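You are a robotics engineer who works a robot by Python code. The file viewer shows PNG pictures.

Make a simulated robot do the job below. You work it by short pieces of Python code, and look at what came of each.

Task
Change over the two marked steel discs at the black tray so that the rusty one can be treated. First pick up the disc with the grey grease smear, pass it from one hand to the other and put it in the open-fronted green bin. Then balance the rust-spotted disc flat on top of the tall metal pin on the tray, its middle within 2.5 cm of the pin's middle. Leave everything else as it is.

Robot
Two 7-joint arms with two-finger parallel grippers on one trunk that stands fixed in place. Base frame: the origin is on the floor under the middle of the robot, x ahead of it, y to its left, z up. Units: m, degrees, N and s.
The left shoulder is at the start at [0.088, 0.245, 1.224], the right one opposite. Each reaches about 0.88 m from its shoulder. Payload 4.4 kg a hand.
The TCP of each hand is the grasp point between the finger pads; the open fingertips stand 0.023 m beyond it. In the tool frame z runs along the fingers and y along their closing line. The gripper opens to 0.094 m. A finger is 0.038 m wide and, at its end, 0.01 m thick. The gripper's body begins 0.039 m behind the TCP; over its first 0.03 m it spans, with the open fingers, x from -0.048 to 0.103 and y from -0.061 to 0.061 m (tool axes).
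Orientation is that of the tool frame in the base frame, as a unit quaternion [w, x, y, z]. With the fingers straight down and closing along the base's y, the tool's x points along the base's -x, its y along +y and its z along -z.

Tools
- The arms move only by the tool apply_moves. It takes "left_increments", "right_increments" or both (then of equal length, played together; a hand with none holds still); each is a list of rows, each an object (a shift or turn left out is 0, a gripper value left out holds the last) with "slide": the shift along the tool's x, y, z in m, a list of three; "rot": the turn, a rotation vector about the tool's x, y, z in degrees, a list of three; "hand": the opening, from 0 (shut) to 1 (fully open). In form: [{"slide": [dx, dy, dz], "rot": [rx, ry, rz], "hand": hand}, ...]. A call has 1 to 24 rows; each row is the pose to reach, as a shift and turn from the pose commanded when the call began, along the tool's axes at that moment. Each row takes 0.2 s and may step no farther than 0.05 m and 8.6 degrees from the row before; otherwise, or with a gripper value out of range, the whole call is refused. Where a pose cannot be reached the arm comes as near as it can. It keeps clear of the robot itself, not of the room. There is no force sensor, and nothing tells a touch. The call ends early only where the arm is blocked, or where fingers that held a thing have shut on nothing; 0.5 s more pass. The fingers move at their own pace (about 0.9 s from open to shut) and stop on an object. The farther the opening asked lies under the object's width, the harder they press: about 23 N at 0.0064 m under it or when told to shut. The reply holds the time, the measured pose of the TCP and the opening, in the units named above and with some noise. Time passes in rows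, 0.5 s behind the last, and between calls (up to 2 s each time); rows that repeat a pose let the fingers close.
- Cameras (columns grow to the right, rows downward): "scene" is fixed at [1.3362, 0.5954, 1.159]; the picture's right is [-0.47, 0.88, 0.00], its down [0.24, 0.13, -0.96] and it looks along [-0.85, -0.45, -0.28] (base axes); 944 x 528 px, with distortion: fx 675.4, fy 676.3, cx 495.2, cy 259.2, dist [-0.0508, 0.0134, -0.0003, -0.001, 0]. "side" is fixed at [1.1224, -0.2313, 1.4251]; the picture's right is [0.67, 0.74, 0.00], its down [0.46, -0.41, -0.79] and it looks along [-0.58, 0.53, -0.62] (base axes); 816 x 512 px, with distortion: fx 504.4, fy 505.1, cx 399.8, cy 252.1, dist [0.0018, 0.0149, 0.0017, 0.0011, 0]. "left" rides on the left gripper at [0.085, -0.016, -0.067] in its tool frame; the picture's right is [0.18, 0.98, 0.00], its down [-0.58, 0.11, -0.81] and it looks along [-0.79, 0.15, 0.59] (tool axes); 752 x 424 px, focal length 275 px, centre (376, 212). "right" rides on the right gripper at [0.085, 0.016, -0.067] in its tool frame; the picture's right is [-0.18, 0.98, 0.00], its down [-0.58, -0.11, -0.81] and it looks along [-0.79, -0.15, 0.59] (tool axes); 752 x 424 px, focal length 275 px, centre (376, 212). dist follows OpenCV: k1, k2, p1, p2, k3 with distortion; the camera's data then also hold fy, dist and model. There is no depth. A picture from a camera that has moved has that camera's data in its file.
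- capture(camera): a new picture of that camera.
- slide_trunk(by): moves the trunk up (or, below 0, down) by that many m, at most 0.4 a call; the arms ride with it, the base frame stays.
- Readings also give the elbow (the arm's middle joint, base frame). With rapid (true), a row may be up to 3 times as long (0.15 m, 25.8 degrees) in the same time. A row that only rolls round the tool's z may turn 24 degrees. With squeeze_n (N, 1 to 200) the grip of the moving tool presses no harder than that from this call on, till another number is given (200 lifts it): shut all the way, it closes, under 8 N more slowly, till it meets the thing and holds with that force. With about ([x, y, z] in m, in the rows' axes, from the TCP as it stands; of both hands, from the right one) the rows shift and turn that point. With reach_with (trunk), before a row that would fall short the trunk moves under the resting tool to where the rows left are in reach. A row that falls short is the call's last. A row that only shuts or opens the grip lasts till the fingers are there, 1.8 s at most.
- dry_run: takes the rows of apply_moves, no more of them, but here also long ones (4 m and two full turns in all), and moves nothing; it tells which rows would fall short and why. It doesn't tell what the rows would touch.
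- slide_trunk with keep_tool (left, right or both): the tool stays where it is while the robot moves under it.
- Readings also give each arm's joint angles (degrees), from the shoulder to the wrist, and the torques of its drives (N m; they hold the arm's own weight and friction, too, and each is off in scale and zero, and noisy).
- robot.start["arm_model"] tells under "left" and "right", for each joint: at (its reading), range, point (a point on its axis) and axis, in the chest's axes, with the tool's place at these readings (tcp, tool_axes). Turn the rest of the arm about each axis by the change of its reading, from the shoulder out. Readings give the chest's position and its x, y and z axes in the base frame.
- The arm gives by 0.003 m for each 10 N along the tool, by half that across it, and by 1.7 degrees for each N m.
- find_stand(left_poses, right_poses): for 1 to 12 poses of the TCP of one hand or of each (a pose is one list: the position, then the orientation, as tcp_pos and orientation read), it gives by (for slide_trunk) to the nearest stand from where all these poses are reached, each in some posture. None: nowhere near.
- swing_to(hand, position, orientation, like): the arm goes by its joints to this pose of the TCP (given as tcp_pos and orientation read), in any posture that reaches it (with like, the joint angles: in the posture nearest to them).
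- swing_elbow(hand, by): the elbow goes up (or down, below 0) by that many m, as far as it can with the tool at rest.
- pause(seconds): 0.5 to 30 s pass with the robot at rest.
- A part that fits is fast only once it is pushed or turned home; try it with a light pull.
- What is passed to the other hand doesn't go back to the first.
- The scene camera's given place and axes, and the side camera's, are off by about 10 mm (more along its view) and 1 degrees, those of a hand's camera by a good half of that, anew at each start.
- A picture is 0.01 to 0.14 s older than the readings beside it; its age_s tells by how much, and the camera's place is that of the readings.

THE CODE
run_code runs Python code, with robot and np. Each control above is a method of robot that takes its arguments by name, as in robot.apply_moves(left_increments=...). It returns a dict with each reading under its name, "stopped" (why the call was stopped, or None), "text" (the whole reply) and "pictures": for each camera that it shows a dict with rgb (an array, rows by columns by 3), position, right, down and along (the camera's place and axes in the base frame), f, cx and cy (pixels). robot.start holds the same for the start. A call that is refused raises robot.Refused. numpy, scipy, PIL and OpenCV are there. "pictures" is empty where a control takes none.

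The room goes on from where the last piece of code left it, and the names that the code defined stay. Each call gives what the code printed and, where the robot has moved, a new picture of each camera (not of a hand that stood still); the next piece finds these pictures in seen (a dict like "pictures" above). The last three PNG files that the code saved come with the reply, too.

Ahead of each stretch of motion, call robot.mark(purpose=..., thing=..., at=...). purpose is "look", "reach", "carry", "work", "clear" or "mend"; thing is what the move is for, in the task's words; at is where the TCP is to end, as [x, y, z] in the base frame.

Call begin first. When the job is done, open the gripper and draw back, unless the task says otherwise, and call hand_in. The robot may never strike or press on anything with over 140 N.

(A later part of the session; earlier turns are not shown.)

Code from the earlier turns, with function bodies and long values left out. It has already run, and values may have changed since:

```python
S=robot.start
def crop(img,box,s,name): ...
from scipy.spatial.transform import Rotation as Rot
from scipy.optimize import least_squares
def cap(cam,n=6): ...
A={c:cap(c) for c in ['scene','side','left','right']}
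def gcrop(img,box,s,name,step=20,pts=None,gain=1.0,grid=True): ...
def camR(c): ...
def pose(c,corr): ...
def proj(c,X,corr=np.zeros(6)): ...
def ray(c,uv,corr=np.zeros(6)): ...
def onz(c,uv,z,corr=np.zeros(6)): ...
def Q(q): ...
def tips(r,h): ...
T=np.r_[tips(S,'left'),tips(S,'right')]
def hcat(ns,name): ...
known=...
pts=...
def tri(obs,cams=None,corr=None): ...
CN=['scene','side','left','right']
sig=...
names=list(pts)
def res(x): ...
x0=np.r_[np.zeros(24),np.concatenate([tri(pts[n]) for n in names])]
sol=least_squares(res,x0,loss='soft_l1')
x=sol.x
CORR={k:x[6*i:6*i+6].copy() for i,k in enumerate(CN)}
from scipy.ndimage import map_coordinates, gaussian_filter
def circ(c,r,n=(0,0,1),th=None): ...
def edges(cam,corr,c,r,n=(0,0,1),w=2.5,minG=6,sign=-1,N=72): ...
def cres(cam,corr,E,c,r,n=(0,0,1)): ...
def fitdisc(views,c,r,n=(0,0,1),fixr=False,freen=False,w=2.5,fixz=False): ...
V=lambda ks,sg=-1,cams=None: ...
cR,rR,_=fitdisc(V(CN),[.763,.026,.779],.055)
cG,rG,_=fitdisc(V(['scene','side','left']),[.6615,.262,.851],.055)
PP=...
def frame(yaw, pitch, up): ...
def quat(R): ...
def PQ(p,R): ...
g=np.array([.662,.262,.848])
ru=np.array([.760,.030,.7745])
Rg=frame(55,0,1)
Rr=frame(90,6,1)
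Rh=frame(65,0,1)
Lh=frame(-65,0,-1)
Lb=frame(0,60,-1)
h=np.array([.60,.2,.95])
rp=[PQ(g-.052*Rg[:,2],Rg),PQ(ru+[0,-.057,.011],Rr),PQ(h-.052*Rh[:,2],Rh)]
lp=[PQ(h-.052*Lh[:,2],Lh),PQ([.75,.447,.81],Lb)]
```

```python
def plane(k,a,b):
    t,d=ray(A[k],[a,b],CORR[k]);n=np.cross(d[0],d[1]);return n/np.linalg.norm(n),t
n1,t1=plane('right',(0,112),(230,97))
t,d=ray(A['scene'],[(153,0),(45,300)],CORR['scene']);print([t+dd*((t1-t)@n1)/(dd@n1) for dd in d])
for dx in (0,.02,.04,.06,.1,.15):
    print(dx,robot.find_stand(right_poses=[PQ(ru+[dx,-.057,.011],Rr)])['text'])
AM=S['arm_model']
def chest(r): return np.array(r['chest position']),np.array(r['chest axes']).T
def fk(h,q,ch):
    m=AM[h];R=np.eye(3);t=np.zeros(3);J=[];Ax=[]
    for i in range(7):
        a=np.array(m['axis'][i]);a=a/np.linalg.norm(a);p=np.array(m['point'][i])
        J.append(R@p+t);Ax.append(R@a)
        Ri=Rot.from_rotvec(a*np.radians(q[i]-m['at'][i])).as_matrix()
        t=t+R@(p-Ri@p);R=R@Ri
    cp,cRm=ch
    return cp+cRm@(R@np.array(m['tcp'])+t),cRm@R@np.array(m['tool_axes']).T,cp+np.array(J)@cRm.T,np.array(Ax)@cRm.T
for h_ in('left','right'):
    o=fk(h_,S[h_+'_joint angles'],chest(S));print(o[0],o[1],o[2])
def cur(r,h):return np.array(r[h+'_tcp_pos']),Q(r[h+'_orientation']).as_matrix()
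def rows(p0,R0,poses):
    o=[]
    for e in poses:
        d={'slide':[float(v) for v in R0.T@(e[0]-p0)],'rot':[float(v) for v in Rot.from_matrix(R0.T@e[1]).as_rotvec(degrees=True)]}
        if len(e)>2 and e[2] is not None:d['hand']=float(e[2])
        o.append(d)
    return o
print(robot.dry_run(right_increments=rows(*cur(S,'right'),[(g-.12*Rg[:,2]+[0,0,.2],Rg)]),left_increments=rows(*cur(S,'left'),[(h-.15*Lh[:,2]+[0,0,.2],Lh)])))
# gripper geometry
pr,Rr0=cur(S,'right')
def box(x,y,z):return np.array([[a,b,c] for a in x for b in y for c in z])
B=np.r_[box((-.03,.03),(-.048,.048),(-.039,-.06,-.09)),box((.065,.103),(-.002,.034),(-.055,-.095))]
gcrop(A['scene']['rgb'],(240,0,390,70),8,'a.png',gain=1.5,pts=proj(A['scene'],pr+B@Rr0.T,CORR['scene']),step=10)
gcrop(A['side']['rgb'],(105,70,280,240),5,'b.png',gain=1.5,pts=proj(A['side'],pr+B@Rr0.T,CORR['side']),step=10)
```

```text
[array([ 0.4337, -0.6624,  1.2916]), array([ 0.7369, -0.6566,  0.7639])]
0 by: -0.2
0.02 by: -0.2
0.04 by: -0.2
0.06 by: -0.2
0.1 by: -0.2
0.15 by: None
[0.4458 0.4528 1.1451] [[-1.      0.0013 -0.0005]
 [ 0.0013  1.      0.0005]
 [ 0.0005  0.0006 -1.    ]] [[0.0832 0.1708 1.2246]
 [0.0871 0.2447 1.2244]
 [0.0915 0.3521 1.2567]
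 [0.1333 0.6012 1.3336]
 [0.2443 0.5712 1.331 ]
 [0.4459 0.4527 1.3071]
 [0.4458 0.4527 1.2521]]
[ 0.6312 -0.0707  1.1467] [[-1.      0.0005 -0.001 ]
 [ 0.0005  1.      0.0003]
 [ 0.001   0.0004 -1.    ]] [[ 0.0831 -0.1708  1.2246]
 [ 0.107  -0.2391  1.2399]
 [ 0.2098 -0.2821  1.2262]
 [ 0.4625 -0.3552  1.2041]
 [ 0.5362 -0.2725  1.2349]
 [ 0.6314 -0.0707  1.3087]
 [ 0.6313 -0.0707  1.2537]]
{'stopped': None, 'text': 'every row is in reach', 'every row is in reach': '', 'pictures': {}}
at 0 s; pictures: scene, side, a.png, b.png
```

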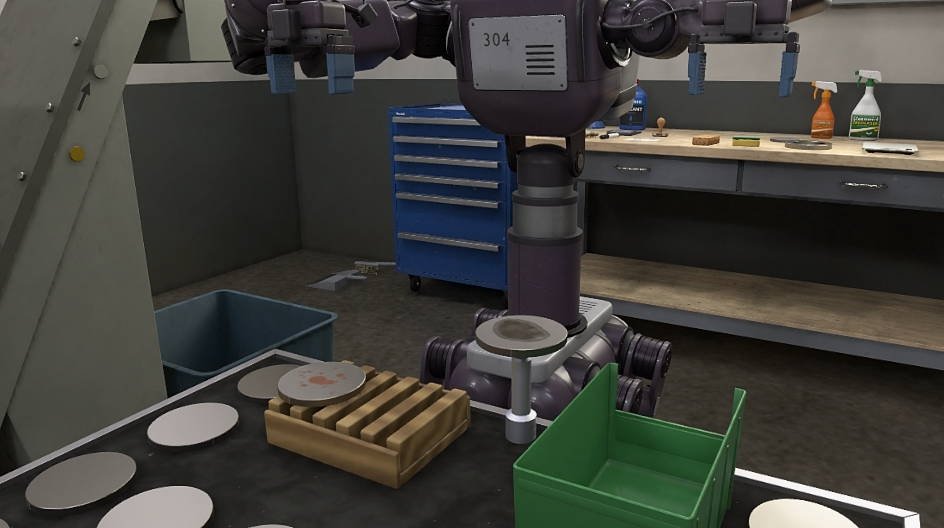

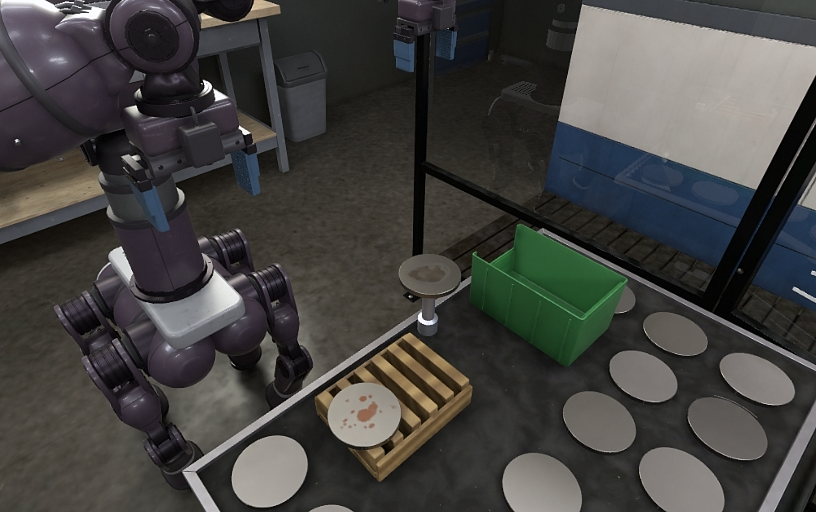

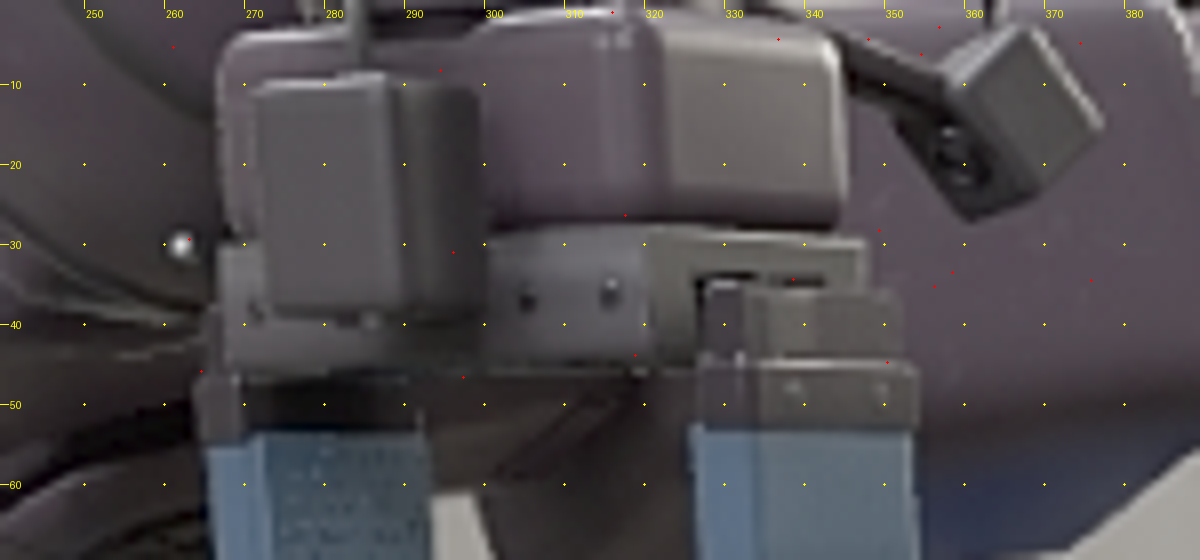

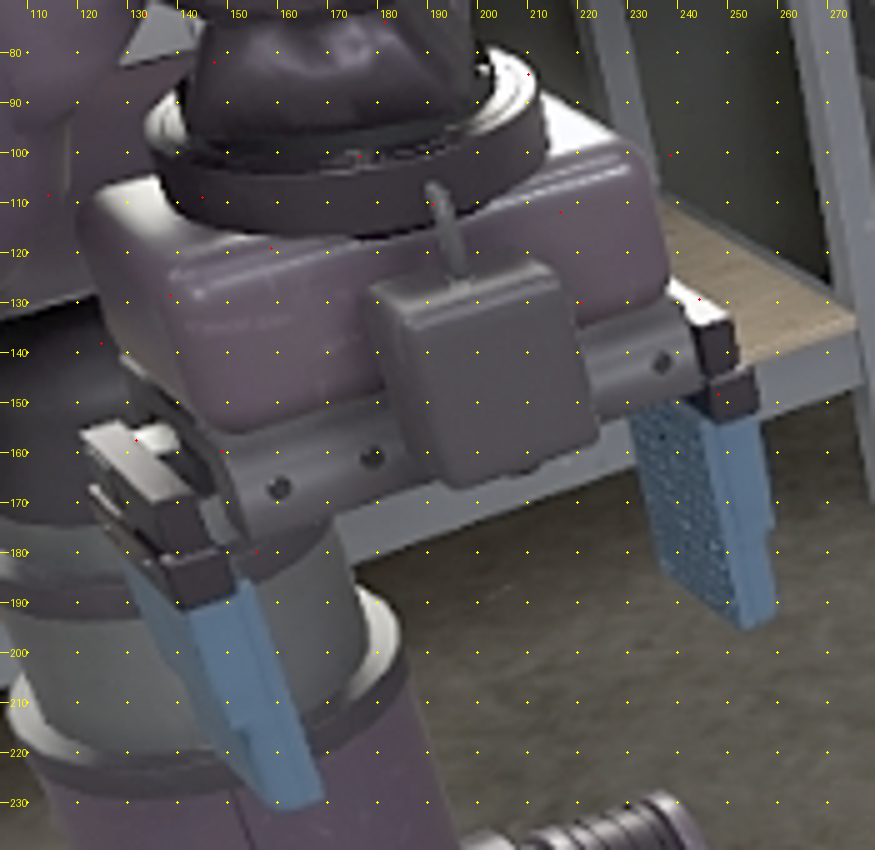

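```python
robot.mark(purpose='reach',thing='disc with the grey grease smear',at=[0.632,-0.071,0.946])
r=robot.slide_trunk(by=-0.2);print(r['text'])
```

```text
time: 3.0
left_tcp_pos: [0.4464, 0.4524, 0.9451]
left_orientation: [0.001, -0.001, 1.0, 0.0]
left_grip_width: 0.0942
left_joint angles: [-0.7, 74.1, 71.8, 138.2, 101.9, -115.2, 36.8]
left_joint torques: [-0.88, 13.26, 8.09, -2.02, 0.22, 0.02, -0.16]
left_elbow: [0.1813, 0.6131, 0.9555]
right_tcp_pos: [0.632, -0.0721, 0.948]
right_orientation: [0.002, 0.001, 1.0, 0.002]
right_grip_width: 0.0938
right_joint angles: [112.8, 52.6, -43.3, 120.1, -88.1, 115.2, -89.6]
right_joint torques: [27.56, 5.85, 6.37, -2.37, -0.13, 0.08, 0.24]
right_elbow: [0.5976, -0.3844, 0.9617]
trunk travel left (down, up): [-0.035, 0.353]
chest position: [0.2103, 0.0014, 1.0271]
chest axes: [[0.7149, 0.0001, -0.6992], [-0.0001, 1.0, 0.0001], [0.6992, -0.0001, 0.7149]]
at 3 s; pictures: scene, right, left, side
```

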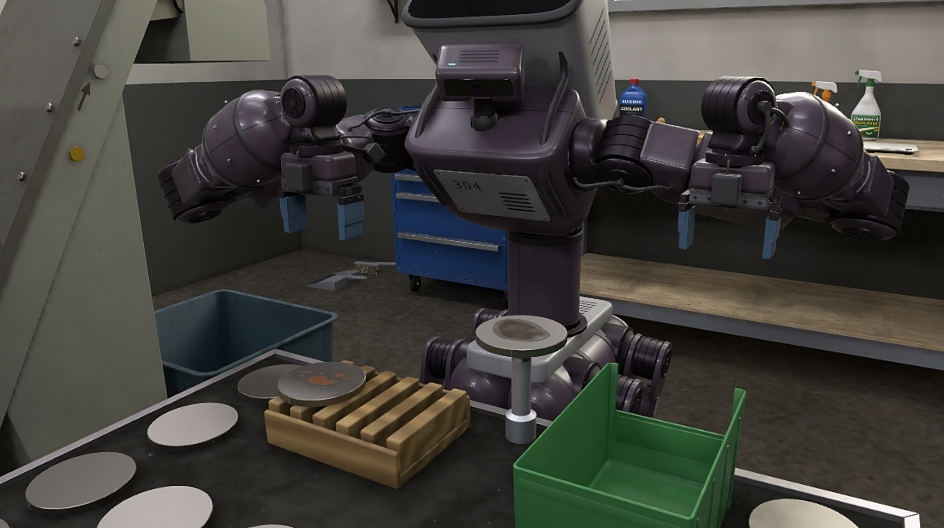

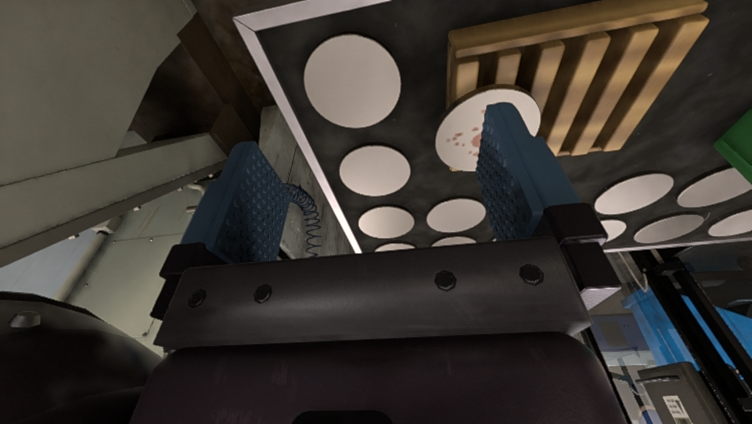

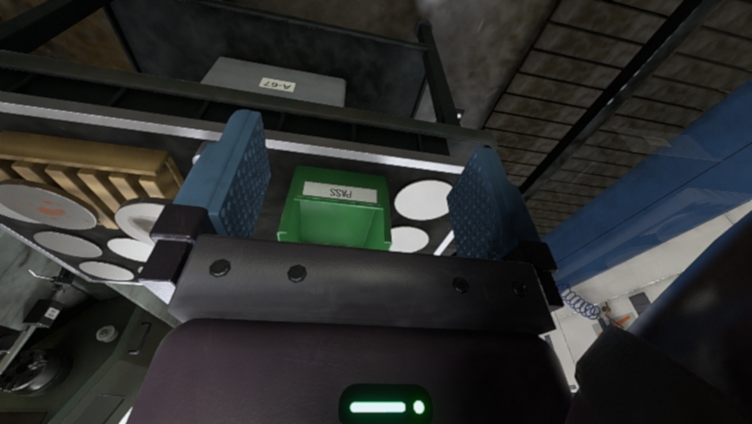

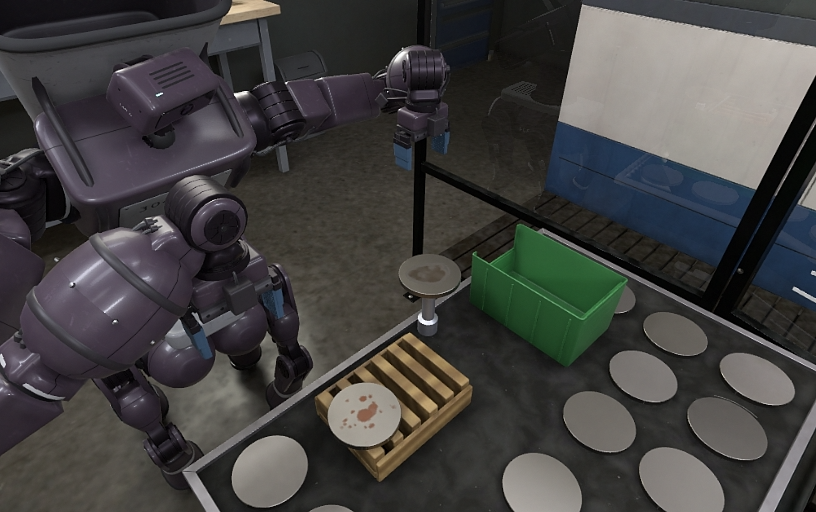

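```python
R1=r; B1=dict(seen)
def ik(h,q0,p,R,ch,it=60):
    q=np.array(q0,float);rg=np.array(AM[h]['range'])
    for _ in range(it):
        t,Rm,J,Ax=fk(h,q,ch);e=np.r_[p-t,.2*Rot.from_matrix(R@Rm.T).as_rotvec()]
        if np.linalg.norm(e)<1e-5:break
        Jm=np.r_[np.cross(Ax,t-J).T,.2*Ax.T]
        for k in range(2):
            dq=Jm.T@np.linalg.solve(Jm@Jm.T+1e-5*np.eye(6),e)
            lim=((q<=rg[:,0])&(dq<0))|((q>=rg[:,1])&(dq>0));Jm[:,lim]=0
        q=np.clip(q+np.degrees(dq)*min(1,.2/abs(dq).max()),rg[:,0],rg[:,1])
    return q,np.linalg.norm(e)
from scipy.spatial.transform import Slerp
def slerp(Ra,Rb,s):return Ra@Rot.from_rotvec(s*Rot.from_matrix(Ra.T@Rb).as_rotvec()).as_matrix()
def sim(h,r,wps,n=20,verbose=True):
    q=np.array(r[h+'_joint angles']);ch=chest(r);p0,R0=cur(r,h)
    for w in wps:
        for s in np.linspace(0,1,n+1)[1:]:
            q,e=ik(h,q,p0+(w[0]-p0)*s,slerp(R0,w[1],s),ch)
        p0,R0=w[0],w[1]
        J=fk(h,q,ch)[2]
        if verbose:print(h,np.round(w[0],3),q.round(0),'err',round(e,4),'elbow',J[3].round(3),'wrist',J[5].round(3))
    return q
for yg,yh in ((55,65),(70,70)):
    Rg=frame(yg,0,1);Rh=frame(yh,0,1);Lh=frame(-65,0,-1);h=np.array([.65,.24,.95])
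    sim('right',r,[(g-.12*Rg[:,2],Rg),(g-.052*Rg[:,2],Rg),(h-.052*Rh[:,2],Rh),(h-.12*Rh[:,2],Rh),(ru+[0,-.057,.011],Rr),(ru+[0,-.057,.1],Rr),(g-.057*Rg[:,2],Rg)])
    sim('left',r,[(h-.13*Lh[:,2],Lh),(h-.052*Lh[:,2],Lh),(np.array([.72,.447,.97]),Lb),(np.array([.75,.447,.81]),Lb)])
T1=np.r_[tips(r,'left'),tips(r,'right')]
gcrop(B1['scene']['rgb'],(265,140,390,250),6,'a1.png',gain=1.5,pts=proj(A['scene'],T1,CORR['scene']),step=10)
gcrop(B1['scene']['rgb'],(665,155,800,270),6,'a2.png',gain=1.5,pts=proj(A['scene'],T1,CORR['scene']),step=10)
gcrop(B1['side']['rgb'],(165,260,300,370),6,'b1.png',gain=1.5,pts=proj(A['side'],T1,CORR['side']),step=10)
gcrop(B1['side']['rgb'],(380,90,470,180),8,'b2.png',gain=1.5,pts=proj(A['side'],T1,CORR['side']),step=10)
line=lambda a,b,n=25:np.linspace(a,b,n)
PP=np.r_[circ(cR,rR),circ(cR-[0,0,.008],rR),line([.67,0,.77],[.82,0,.77]),line([.67,0,.715],[.82,0,.715]),circ([.7099,-.1086,.7234],.0545)]
gcrop(B1['right']['rgb'],(290,0,590,200),5,'c.png',gain=1.5,pts=proj(B1['right'],PP,CORR['right']),step=10)
hcat(['a1.png','a2.png'],'a.png');hcat(['b1.png','b2.png'],'b.png')
```

```text
right [0.593 0.164 0.848] [  51.   -6.  -29.  122. -163.   44. -109.] err 0.0 elbow [ 0.279 -0.144  0.646] wrist [0.5   0.031 0.848]
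right [0.632 0.219 0.848] [  57.  -12.  -27.  109. -164.   40. -112.] err 0.0 elbow [ 0.309 -0.098  0.665] wrist [0.539 0.087 0.848]
right [0.628 0.193 0.95 ] [  70.   -9.  -21.  118. -153.   59. -108.] err 0.0 elbow [ 0.382 -0.096  0.688] wrist [0.56  0.046 0.95 ]
right [0.599 0.131 0.95 ] [  64.   -5.  -20.  129. -150.   64. -107.] err 0.0 elbow [ 0.365 -0.131  0.668] wrist [ 0.531 -0.016  0.95 ]
right [ 0.76  -0.027  0.786] [  70.   20.   -2.   90.  -86.   75. -154.] err 0.0 elbow [ 0.446 -0.288  0.693] wrist [ 0.76  -0.188  0.802]
right [ 0.76  -0.027  0.874] [  75.   23.   -1.   97.  -87.   75. -141.] err 0.0 elbow [ 0.479 -0.293  0.716] wrist [ 0.76  -0.188  0.891]
right [0.629 0.215 0.848] [  55.  -15.  -25.  110. -162.   42. -117.] err 0.0 elbow [ 0.292 -0.086  0.668] wrist [0.536 0.083 0.848]
left [0.595 0.358 0.95 ] [ 29.  51.  40. 124. 127. -61.  40.] err 0.0 elbow [0.233 0.535 0.768] wrist [0.527 0.505 0.95 ]
left [0.628 0.287 0.95 ] [ 36.  54.  27. 127. 119. -50.  46.] err 0.0 elbow [0.279 0.536 0.773] wrist [0.56  0.434 0.95 ]
left [0.72  0.447 0.97 ] [ 15. 105.  39. 110.  86. -69. 124.] err 0.0 elbow [0.33  0.601 1.08 ] wrist [0.639 0.447 1.11 ]
left [0.75  0.447 0.81 ] [ -5. 122.  23. 104.  80. -32. 137.] err 0.0 elbow [0.397 0.556 1.136] wrist [0.669 0.447 0.95 ]
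right [0.621 0.149 0.848] [  70.   23.  -38.  118. -145.   32.  -91.] err 0.0 elbow [ 0.441 -0.285  0.689] wrist [ 0.566 -0.003  0.848]
right [0.644 0.213 0.848] [  76.   15.  -40.  107. -147.   30.  -92.] err 0.0 elbow [ 0.462 -0.226  0.699] wrist [0.589 0.061 0.848]
right [0.632 0.191 0.95 ] [  82.   14.  -34.  117. -148.   45.  -85.] err 0.0 elbow [ 0.491 -0.209  0.722] wrist [0.577 0.039 0.95 ]
right [0.609 0.127 0.95 ] [  76.   21.  -31.  128. -144.   48.  -84.] err 0.0 elbow [ 0.476 -0.263  0.71 ] wrist [ 0.554 -0.025  0.95 ]
right [ 0.76  -0.027  0.786] [  75.   41.  -26.   90.  -62.   53. -161.] err 0.0 elbow [ 0.482 -0.39   0.755] wrist [ 0.76  -0.188  0.802]
right [ 0.76  -0.027  0.874] [  81.   46.  -25.   97.  -63.   51. -149.] err 0.0 elbow [ 0.509 -0.406  0.793] wrist [ 0.76  -0.188  0.891]
right [0.643 0.208 0.848] [  74.   14.  -38.  108. -145.   31.  -95.] err 0.0 elbow [ 0.452 -0.223  0.693] wrist [0.587 0.056 0.848]
left [0.595 0.358 0.95 ] [ 29.  51.  40. 124. 127. -61.  40.] err 0.0 elbow [0.233 0.535 0.768] wrist [0.527 0.505 0.95 ]
left [0.628 0.287 0.95 ] [ 36.  54.  27. 127. 119. -50.  46.] err 0.0 elbow [0.279 0.536 0.773] wrist [0.56  0.434 0.95 ]
left [0.72  0.447 0.97 ] [ 15. 105.  39. 110.  86. -69. 124.] err 0.0 elbow [0.33  0.601 1.08 ] wrist [0.639 0.447 1.11 ]
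left [0.75  0.447 0.81 ] [ -5. 122.  23. 104.  80. -32. 137.] err 0.0 elbow [0.397 0.556 1.136] wrist [0.669 0.447 0.95 ]
at 3 s; pictures: c.png, a.png, b.png
```

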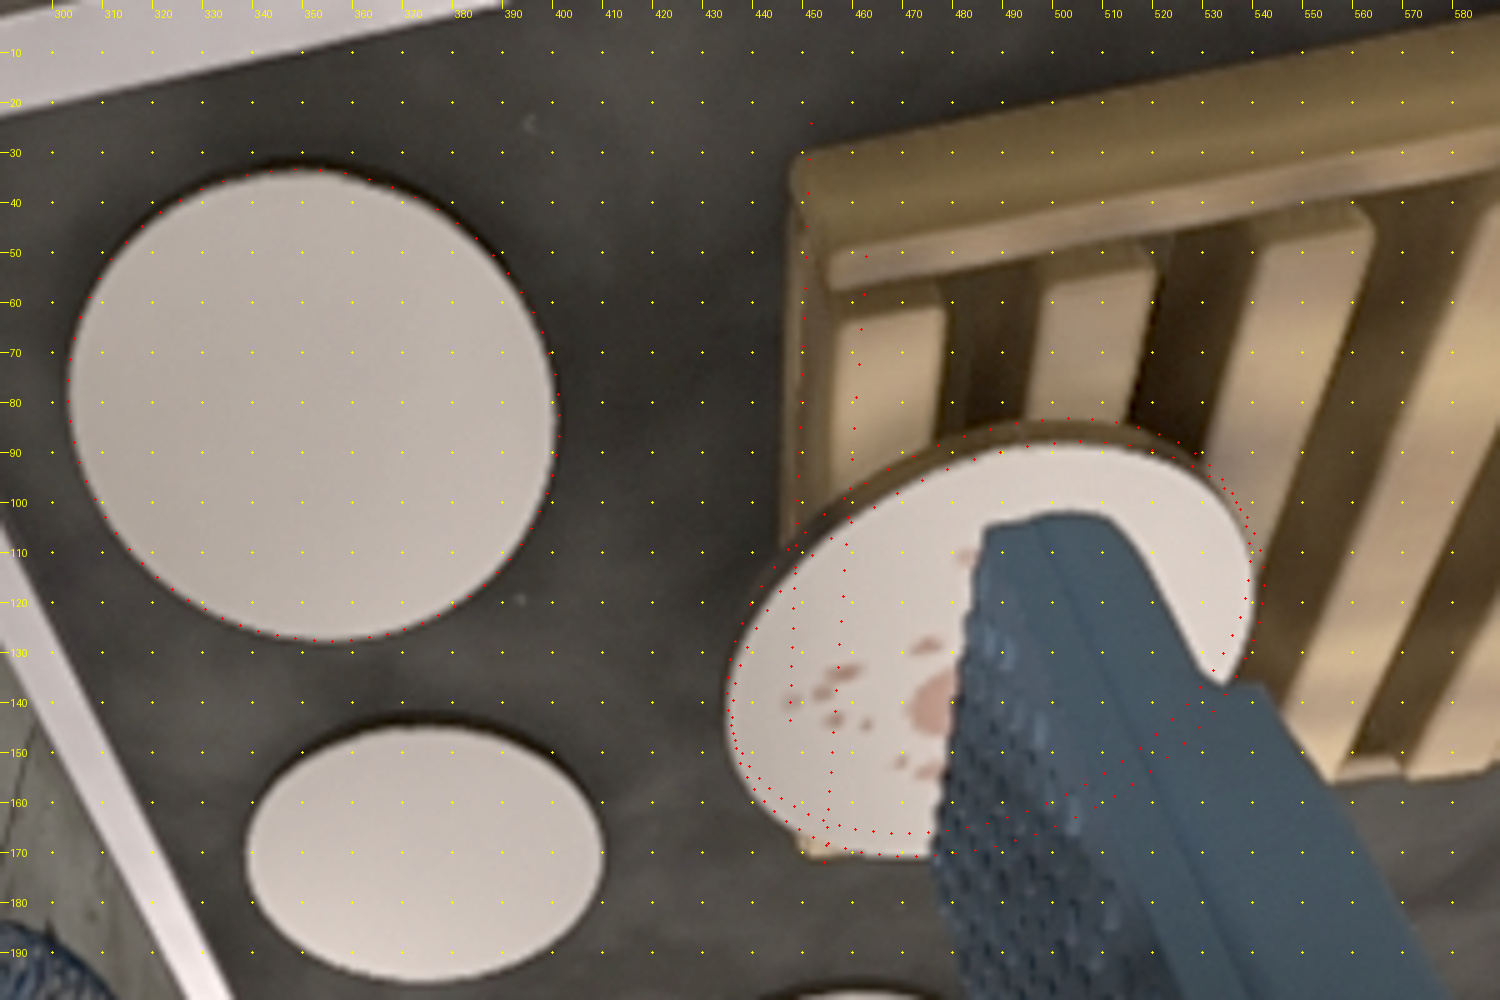

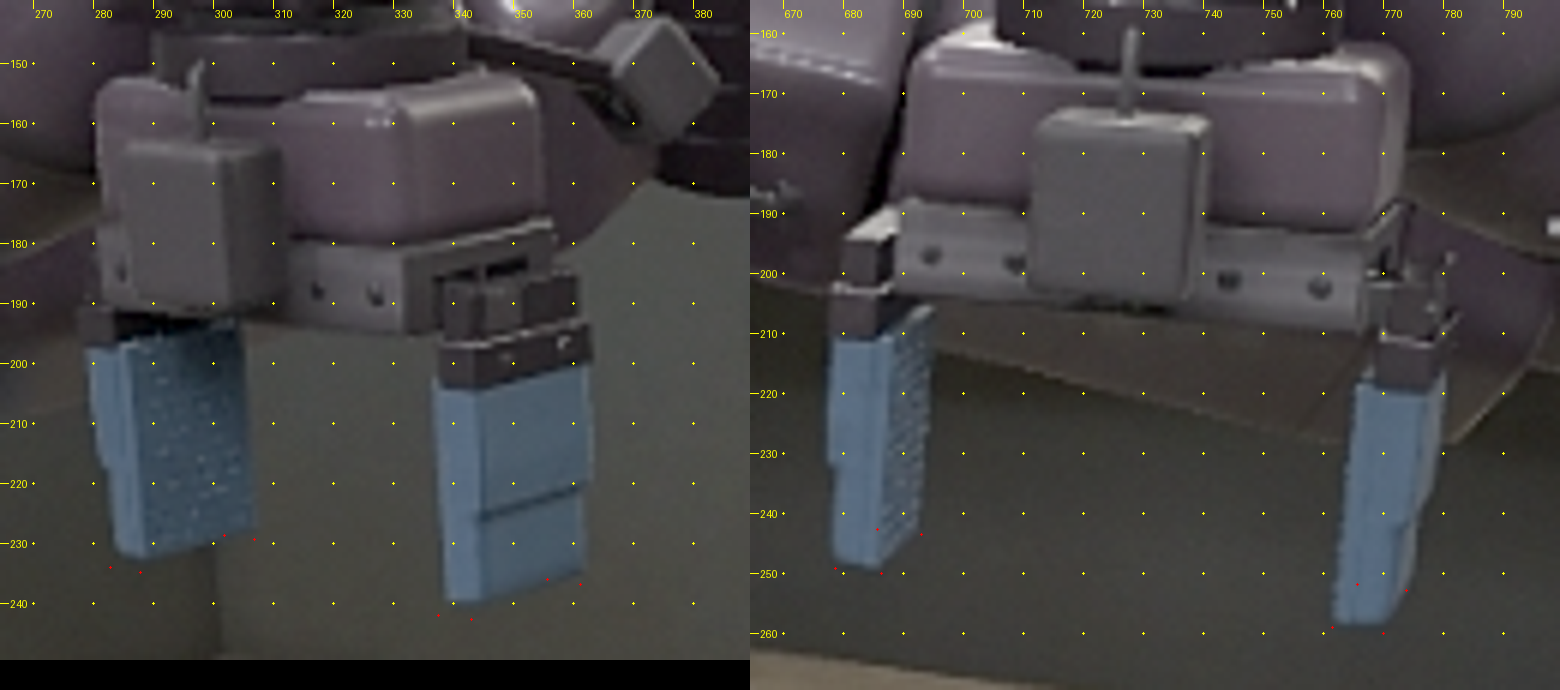

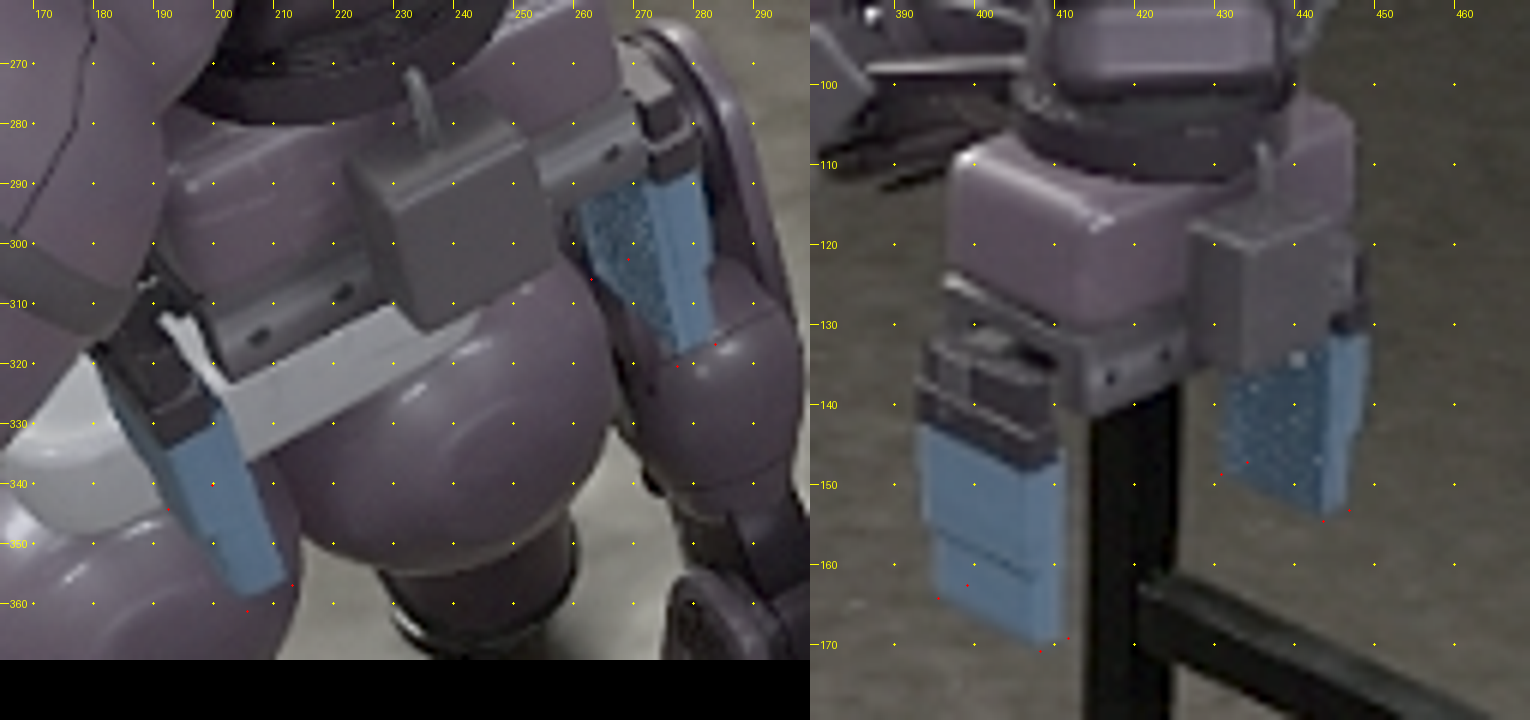

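```python
def ikz(h,q0,p,R,ch,ez,it=200):
    q=np.array(q0,float);rg=np.array(AM[h]['range'])
    for _ in range(it):
        t,Rm,J,Ax=fk(h,q,ch);e=np.r_[p-t,.2*Rot.from_matrix(R@Rm.T).as_rotvec(),np.clip(ez-J[3][2],-.01,.01)]
        if np.linalg.norm(e)<1e-5:break
        Je=np.zeros(7);Je[:3]=np.cross(Ax[:3],J[3]-J[:3])[:,2]
        Jm=np.r_[np.cross(Ax,t-J).T,.2*Ax.T,Je[None]]
        dq=Jm.T@np.linalg.solve(Jm@Jm.T+1e-6*np.eye(7),e)
        q=np.clip(q+np.degrees(dq)*min(1,.2/abs(dq).max()),rg[:,0],rg[:,1])
    return q,np.linalg.norm(e)
ch=chest(r)
for nm,p,R in [('g55',g-.052*frame(55,0,1)[:,2],frame(55,0,1)),('g65',g-.052*frame(65,0,1)[:,2],frame(65,0,1)),('h65',h-.052*frame(65,0,1)[:,2],frame(65,0,1)),('rust',ru+[0,-.057,.011],Rr)]:
    q=sim('right',r,[(p,R)],verbose=False)
    for ez in (.75,.8,.85,.9,.95,1.0,1.05,1.1):
        q,e=ikz('right',q,p,R,ch,ez);print(nm,ez,q.round(0),round(e,4),fk('right',q,ch)[2][3].round(3))
Rg=frame(65,0,1)
print(robot.dry_run(right_increments=rows(*cur(r,'right'),[(g-.12*Rg[:,2],Rg),(g-.052*Rg[:,2],Rg),(h-.052*Rg[:,2],Rg),(h-.12*Rg[:,2],Rg),(ru+[0,-.057,.011],Rr),(ru+[0,-.057,.1],Rr),(g-.057*Rg[:,2],Rg)]))['text'])
print(robot.dry_run(left_increments=rows(*cur(r,'left'),[(h-.13*Lh[:,2],Lh),(h-.052*Lh[:,2],Lh),(np.array([.72,.447,.97]),Lb),(np.array([.75,.447,.81]),Lb)]))['text'])
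```

```text
g55 0.75 [  51.  -23.  -18.  109. -158.   46. -135.] 0.0268 [ 0.256 -0.048  0.684]
g55 0.8 [  51.  -23.  -18.  109. -158.   46. -135.] 0.0268 [ 0.256 -0.048  0.684]
g55 0.85 [  51.  -23.  -18.  109. -158.   46. -135.] 0.0268 [ 0.256 -0.048  0.684]
g55 0.9 [  51.  -23.  -18.  109. -158.   46. -135.] 0.0268 [ 0.256 -0.048  0.684]
g55 0.95 [  51.  -23.  -18.  109. -158.   46. -135.] 0.0268 [ 0.256 -0.048  0.684]
g55 1.0 [  51.  -23.  -18.  109. -158.   46. -135.] 0.0268 [ 0.256 -0.048  0.684]
g55 1.05 [  51.  -23.  -18.  109. -158.   46. -135.] 0.0268 [ 0.256 -0.048  0.684]
g55 1.1 [  51.  -23.  -18.  109. -158.   46. -135.] 0.0268 [ 0.256 -0.048  0.684]
g65 0.75 [  86.   25.  -55.  110. -164.   29.  -46.] 0.059 [ 0.522 -0.261  0.75 ]
g65 0.8 [  95.   30.  -65.  111. -164.   31.  -23.] 0.1089 [ 0.562 -0.277  0.8  ]
g65 0.85 [ 104.   34.  -75.  113. -164.   36.   -6.] 0.1448 [ 0.592 -0.281  0.85 ]
g65 0.9 [ 112.   36.  -84.  115. -164.   41.    7.] 0.1707 [ 0.613 -0.277  0.9  ]
g65 0.95 [ 121.   36.  -94.  117. -164.   47.   18.] 0.1899 [ 0.627 -0.265  0.95 ]
g65 1.0 [ 130.   35. -104.  118. -164.   54.   29.] 0.204 [ 0.635 -0.246  1.   ]
g65 1.05 [ 139.   32. -113.  119. -164.   60.   39.] 0.2133 [ 0.635 -0.218  1.05 ]
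g65 1.1 [ 148.   27. -123.  119. -164.   67.   49.] 0.217 [ 0.626 -0.178  1.1  ]
h65 0.75 [  87.   20.  -42.  119. -162.   44.  -64.] 0.0 [ 0.523 -0.235  0.75 ]
h65 0.8 [  95.   28.  -51.  119. -164.   41.  -46.] 0.0216 [ 0.563 -0.267  0.8  ]
h65 0.85 [ 102.   34.  -59.  120. -164.   40.  -30.] 0.0501 [ 0.591 -0.285  0.85 ]
h65 0.9 [ 110.   38.  -68.  121. -164.   41.  -16.] 0.0773 [ 0.61  -0.294  0.9  ]
h65 0.95 [ 118.   40.  -76.  122. -164.   42.   -2.] 0.1023 [ 0.623 -0.296  0.95 ]
h65 1.0 [ 127.   42.  -85.  123. -164.   45.   10.] 0.1246 [ 0.631 -0.292  1.   ]
h65 1.05 [ 135.   42.  -95.  124. -164.   49.   21.] 0.1442 [ 0.632 -0.281  1.05 ]
h65 1.1 [ 144.   41. -104.  125. -164.   53.   32.] 0.161 [ 0.628 -0.264  1.1  ]
rust 0.75 [  74.   40.  -24.   90.  -64.   54. -160.] 0.0 [ 0.479 -0.385  0.75 ]
rust 0.8 [  80.   49.  -39.   91.  -47.   44. -169.] 0.0 [ 0.503 -0.422  0.8  ]
rust 0.85 [  88.   56.  -54.   91.  -28.   38. -172.] 0.0332 [ 0.526 -0.44   0.85 ]
rust 0.9 [  98.   60.  -70.   91.   -7.   35. -172.] 0.0885 [ 0.547 -0.445  0.9  ]
rust 0.95 [ 110.   62.  -88.   92.   16.   36. -172.] 0.1478 [ 0.568 -0.437  0.95 ]
rust 1.0 [ 123.   61. -107.   91.   36.   40. -172.] 0.2008 [ 0.588 -0.416  1.   ]
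rust 1.05 [ 135.   56. -127.   91.   55.   49. -172.] 0.2421 [ 0.607 -0.377  1.05 ]
rust 1.1 [ 146.   45. -147.   90.   73.   63. -172.] 0.2661 [ 0.622 -0.304  1.1  ]
every row is in reach
every row is in reach
at 3 s; pictures: scene, side
```

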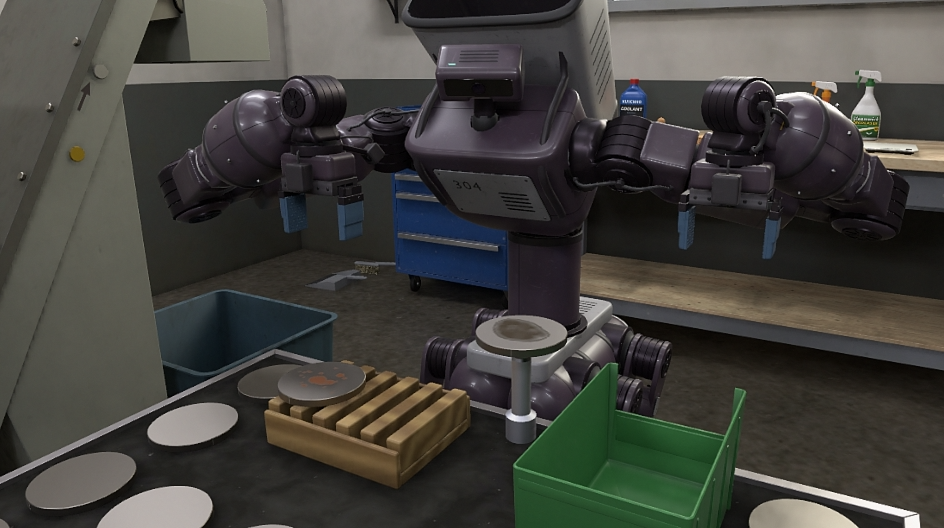

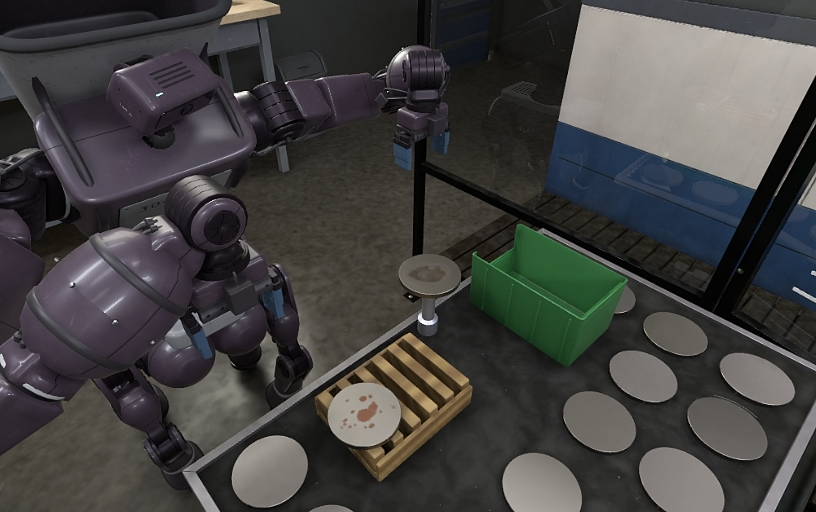

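```python
for nm,p,R in [('g55',g-.052*frame(55,0,1)[:,2],frame(55,0,1)),('g65pre',g-.12*frame(65,0,1)[:,2],frame(65,0,1)),('g65',g-.052*frame(65,0,1)[:,2],frame(65,0,1)),('h65',h-.052*frame(65,0,1)[:,2],frame(65,0,1)),('rust',ru+[0,-.057,.011],Rr),('rustup',ru+[0,-.057,.1],frame(90,0,1))]:
    q=np.array([130,35,-104,118,-90,-50,-90.])
    for ez in (1.1,1.05,1,.95,.9,.85,.8):
        q,e=ikz('right',q,p,R,ch,ez);print(nm,ez,q.round(0),round(e,4),fk('right',q,ch)[2][3].round(3))
Rg=frame(65,0,1);pre=g-.115*Rg[:,2]
qt,e=ikz('right',[130,35,-104,118,-90,-50,-90.],pre,Rg,ch,1.0)
q0=np.array(r['right_joint angles'])
for s in np.linspace(0,1,11):
    o=fk('right',q0+(qt-q0)*s,ch);print(round(s,1),o[0],o[1][:,2],o[2][3])
```

```text
g55 1.1 [ 149.   21. -123.  111.  -23.  -71. -130.] 0.0 [ 0.618 -0.139  1.1  ]
g55 1.05 [ 140.   26. -114.  111.  -26.  -66. -141.] 0.0 [ 0.632 -0.18   1.05 ]
g55 1 [ 131.   30. -105.  111.  -27.  -62. -151.] 0.0 [ 0.635 -0.21   1.   ]
g55 0.95 [ 122.   31.  -96.  111.  -27.  -57. -161.] 0.0 [ 0.629 -0.233  0.95 ]
g55 0.9 [ 114.   31.  -87.  111.  -27.  -53. -172.] 0.0 [ 0.615 -0.248  0.9  ]
g55 0.85 [ 105.   30.  -78.  111.  -25.  -49. -172.] 0.0374 [ 0.594 -0.256  0.85 ]
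g55 0.8 [  96.   27.  -69.  111.  -22.  -45. -172.] 0.0822 [ 0.564 -0.256  0.8  ]
g65pre 1.1 [ 147.   33. -126.  121.  -40.  -66. -128.] 0.0 [ 0.629 -0.216  1.1  ]
g65pre 1.05 [ 138.   38. -116.  121.  -40.  -58. -138.] 0.0 [ 0.635 -0.26   1.05 ]
g65pre 1 [ 128.   42. -106.  121.  -39.  -52. -148.] 0.0 [ 0.631 -0.293  1.   ]
g65pre 0.95 [ 119.   44.  -96.  121.  -36.  -46. -158.] 0.0 [ 0.619 -0.316  0.95 ]
g65pre 0.9 [ 110.   44.  -85.  121.  -32.  -40. -170.] 0.0 [ 0.602 -0.332  0.9  ]
g65pre 0.85 [ 100.   42.  -75.  121.  -25.  -36. -172.] 0.0408 [ 0.578 -0.339  0.85 ]
g65pre 0.8 [  91.   39.  -65.  121.  -15.  -32. -172.] 0.1006 [ 0.548 -0.337  0.8  ]
g65 1.1 [ 148.   25. -125.  109.  -36.  -61. -124.] 0.0 [ 0.623 -0.165  1.1  ]
g65 1.05 [ 139.   30. -114.  109.  -37.  -54. -135.] 0.0 [ 0.635 -0.207  1.05 ]
g65 1 [ 130.   34. -104.  110.  -36.  -48. -145.] 0.0 [ 0.635 -0.237  1.   ]
g65 0.95 [ 121.   35.  -94.  110.  -34.  -43. -156.] 0.0 [ 0.628 -0.259  0.95 ]
g65 0.9 [ 113.   35.  -85.  110.  -30.  -37. -169.] 0.0 [ 0.613 -0.273  0.9  ]
g65 0.85 [ 104.   33.  -75.  110.  -24.  -33. -172.] 0.0409 [ 0.592 -0.278  0.85 ]
g65 0.8 [  95.   30.  -65.  109.  -14.  -30. -172.] 0.1058 [ 0.562 -0.276  0.8  ]
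h65 1.1 [ 144.   40. -105.  120.  -25.  -49. -145.] 0.0 [ 0.629 -0.259  1.1  ]
h65 1.05 [ 135.   41.  -95.  120.  -21.  -46. -157.] 0.0 [ 0.633 -0.278  1.05 ]
h65 1 [ 127.   42.  -86.  120.  -16.  -43. -169.] 0.0 [ 0.631 -0.29   1.   ]
h65 0.95 [ 118.   40.  -77.  120.  -10.  -41. -172.] 0.0336 [ 0.624 -0.295  0.95 ]
h65 0.9 [ 110.   38.  -68.  120.   -4.  -40. -172.] 0.0817 [ 0.61  -0.294  0.9  ]
h65 0.85 [ 102.   34.  -59.  120.    3.  -40. -172.] 0.1334 [ 0.591 -0.285  0.85 ]
h65 0.8 [  95.   28.  -51.  119.   10.  -41. -172.] 0.1893 [ 0.563 -0.267  0.8  ]
rust 1.1 [ 146.   45. -147.   91. -106.  -64.  -70.] 0.0207 [ 0.623 -0.302  1.101]
rust 1.05 [ 135.   56. -127.   91. -125.  -49.  -61.] 0.0 [ 0.607 -0.377  1.05 ]
rust 1 [ 123.   61. -107.   91. -144.  -40.  -50.] 0.0 [ 0.588 -0.416  1.   ]
rust 0.95 [ 110.   62.  -88.   92. -164.  -36.  -34.] 0.0019 [ 0.568 -0.437  0.95 ]
rust 0.9 [  99.   60.  -71.   90. -164.  -36.  -18.] 0.0857 [ 0.548 -0.444  0.9  ]
rust 0.85 [  89.   56.  -54.   86. -164.  -42.   -5.] 0.1636 [ 0.527 -0.439  0.85 ]
rust 0.8 [  80.   49.  -38.   81. -164.  -52.    2.] 0.2352 [ 0.504 -0.422  0.8  ]
rustup 1.1 [ 143.   60. -128.   97. -121.  -51.  -59.] 0.0 [ 0.593 -0.393  1.1  ]
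rustup 1.05 [ 131.   65. -109.   97. -137.  -42.  -49.] 0.0 [ 0.58  -0.429  1.05 ]
rustup 1 [ 118.   67.  -90.   97. -154.  -37.  -37.] 0.0 [ 0.567 -0.449  1.   ]
rustup 0.95 [ 106.   65.  -73.   97. -164.  -34.  -21.] 0.0361 [ 0.554 -0.457  0.95 ]
rustup 0.9 [  96.   62.  -57.   95. -164.  -37.   -6.] 0.1128 [ 0.54  -0.455  0.9  ]
rustup 0.85 [  87.   56.  -43.   91. -164.  -44.    5.] 0.1837 [ 0.525 -0.441  0.85 ]
rustup 0.8 [  81.   48.  -28.   85. -164.  -54.   11.] 0.2505 [ 0.507 -0.416  0.8  ]
0.0 [ 0.6297 -0.0696  0.9488] [ 0.0019  0.0026 -0.9999] [ 0.5999 -0.3821  0.9619]
0.1 [ 0.6042 -0.0146  0.929 ] [-0.1226  0.2024 -0.9715] [ 0.6047 -0.3717  0.9646]
0.2 [0.5756 0.0343 0.9172] [-0.2571  0.3813 -0.888 ] [ 0.6091 -0.3615  0.9676]
0.3 [0.5491 0.0766 0.9121] [-0.3705  0.5378 -0.7572] [ 0.6131 -0.3516  0.9708]
0.4 [0.5294 0.1125 0.9113] [-0.4366  0.6743 -0.5956] [ 0.6167 -0.3418  0.9742]
0.5 [0.5196 0.1419 0.9117] [-0.4377  0.7926 -0.4245] [ 0.6199 -0.3323  0.9778]
0.6 [0.5212 0.1647 0.9099] [-0.3671  0.8911 -0.2668] [ 0.6228 -0.323   0.9817]
0.7 [0.5338 0.1795 0.9029] [-0.229   0.9631 -0.141 ] [ 0.6254 -0.314   0.9859]
0.8 [0.5555 0.1845 0.8897] [-0.037   0.9976 -0.0572] [ 0.6276 -0.3054  0.9903]
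0.9 [0.5832 0.1778 0.8706] [ 0.1883  0.9819 -0.0145] [ 0.6296 -0.297   0.995 ]
1.0 [0.6134 0.1578 0.848 ] [ 0.4225  0.9063 -0.    ] [ 0.6312 -0.2889  1.    ]
at 3 s; pictures: none, as the robot has not moved
```

```python
Rg=frame(68,0,1);g=np.array([.662,.262,.849]);pre=g-.11*Rg[:,2]
qt,e=ikz('right',[138,38,-116,121,-40,-58,-138.],pre,Rg,ch,1.04);print(qt,e)
for s in np.linspace(.6,1,5):
    o=fk('right',q0+(qt-q0)*s,ch);tp=o[0]+box((-.019,.019),(-.057,.057),(.023,))@o[1].T;print(round(s,1),o[0],np.linalg.norm(tp[:,:2]-g[:2],axis=1).min())
robot.mark(purpose='reach',thing='disc with the grey grease smear',at=pre.round(4).tolist())
r=robot.swing_to(hand='right',position=pre.tolist(),orientation=[float(v) for v in quat(Rg)],like=qt.tolist());print(r['text'])
```

```text
[ 135.6162   39.6449 -113.1548  118.2336  -43.3546  -51.7785 -137.1053] 2.1886695398234863e-09
0.6 [0.5239 0.1705 0.898 ] 0.1341032723831338
0.7 [0.5361 0.1848 0.8902] 0.11386818368277128
0.8 [0.5581 0.189  0.8785] 0.0902469050823276
0.9 [0.5875 0.1812 0.8639] 0.07555209115516352
1.0 [0.6208 0.16   0.849 ] 0.08904891923031522
time: 8.2
left_tcp_pos: [0.4459, 0.4519, 0.9437]
left_orientation: [0.0, -0.001, 1.0, 0.0]
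left_grip_width: 0.0942
left_joint angles: [-0.7, 73.9, 71.9, 138.3, 101.9, -115.3, 36.7]
left_joint torques: [-1.34, 13.83, 7.86, -1.81, 0.19, 0.06, -0.12]
left_elbow: [0.1825, 0.6128, 0.9534]
right_tcp_pos: [0.6205, 0.1609, 0.8492]
right_orientation: [0.134, 0.136, 0.694, 0.694]
right_grip_width: 0.0938
right_joint angles: [133.7, 40.4, -110.6, 118.5, -42.6, -50.3, -139.7]
right_joint torques: [28.81, 5.24, 6.93, -0.61, -0.55, -0.8, 0.22]
right_elbow: [0.6362, -0.2763, 1.0263]
trunk travel left (down, up): [-0.035, 0.353]
chest position: [0.2107, 0.0015, 1.0266]
chest axes: [[0.7138, 0.0, -0.7004], [0.0, 1.0, 0.0], [0.7004, 0.0, 0.7138]]
at 8 s; pictures: scene, right, side
```

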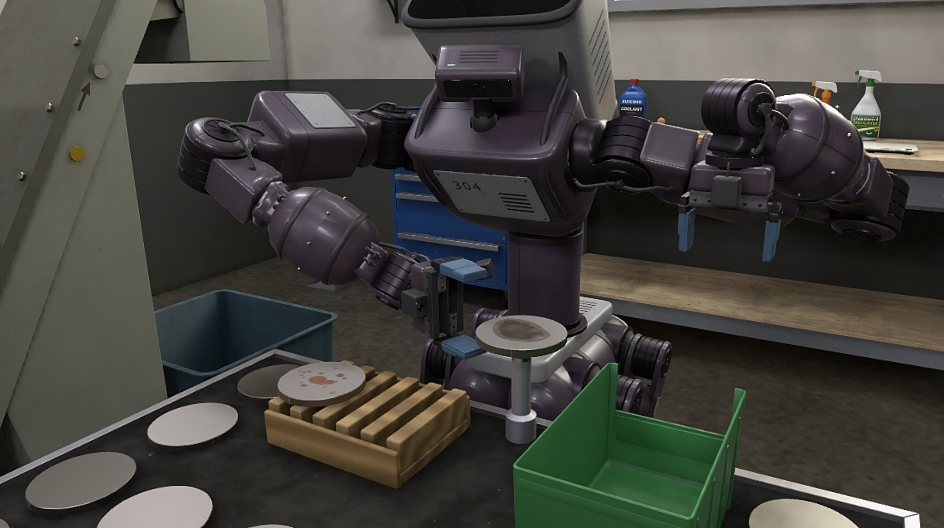

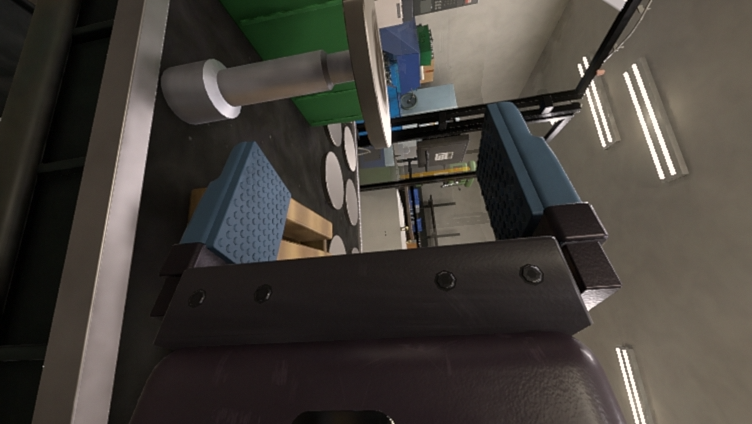

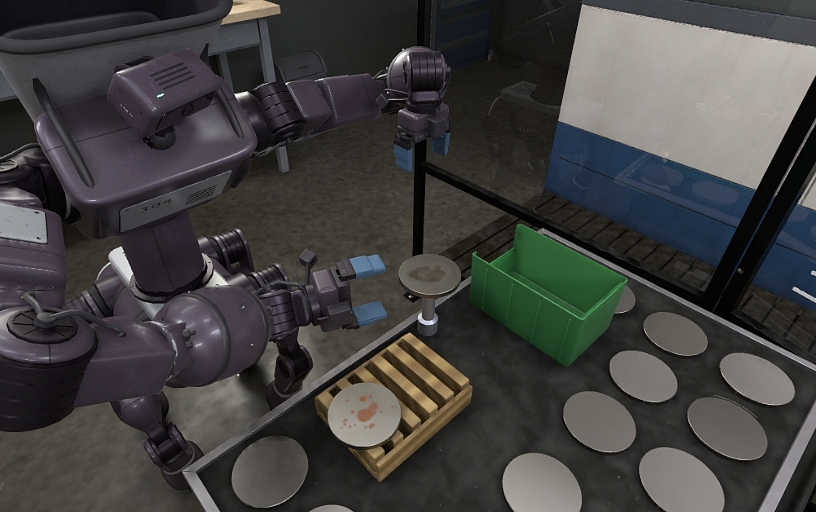

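```python
R2=r;B2=dict(seen)
PP=np.r_[circ(cG,rG),circ(cG-[0,0,.008],rG),circ([.662,.262,.715],.02)[::3],circ([.662,.262,.742],.02)[::3],circ([.662,.262,.82],.012)[::3],circ([.662,.262,.844],.01)[::3]]
T2=tips(r,'right')
gcrop(B2['right']['rgb'],(150,0,430,170),5,'a.png',gain=1.5,pts=proj(B2['right'],PP,CORR['right']),step=10)
gcrop(B2['scene']['rgb'],(390,240,580,380),7,'b.png',gain=1.5,pts=proj(A['scene'],T2,CORR['scene']),step=10)
gcrop(B2['side']['rgb'],(280,235,470,345),7,'c.png',gain=1.5,pts=proj(A['side'],T2,CORR['side']),step=10)
```

```text
at 8 s; pictures: a.png, b.png, c.png
```

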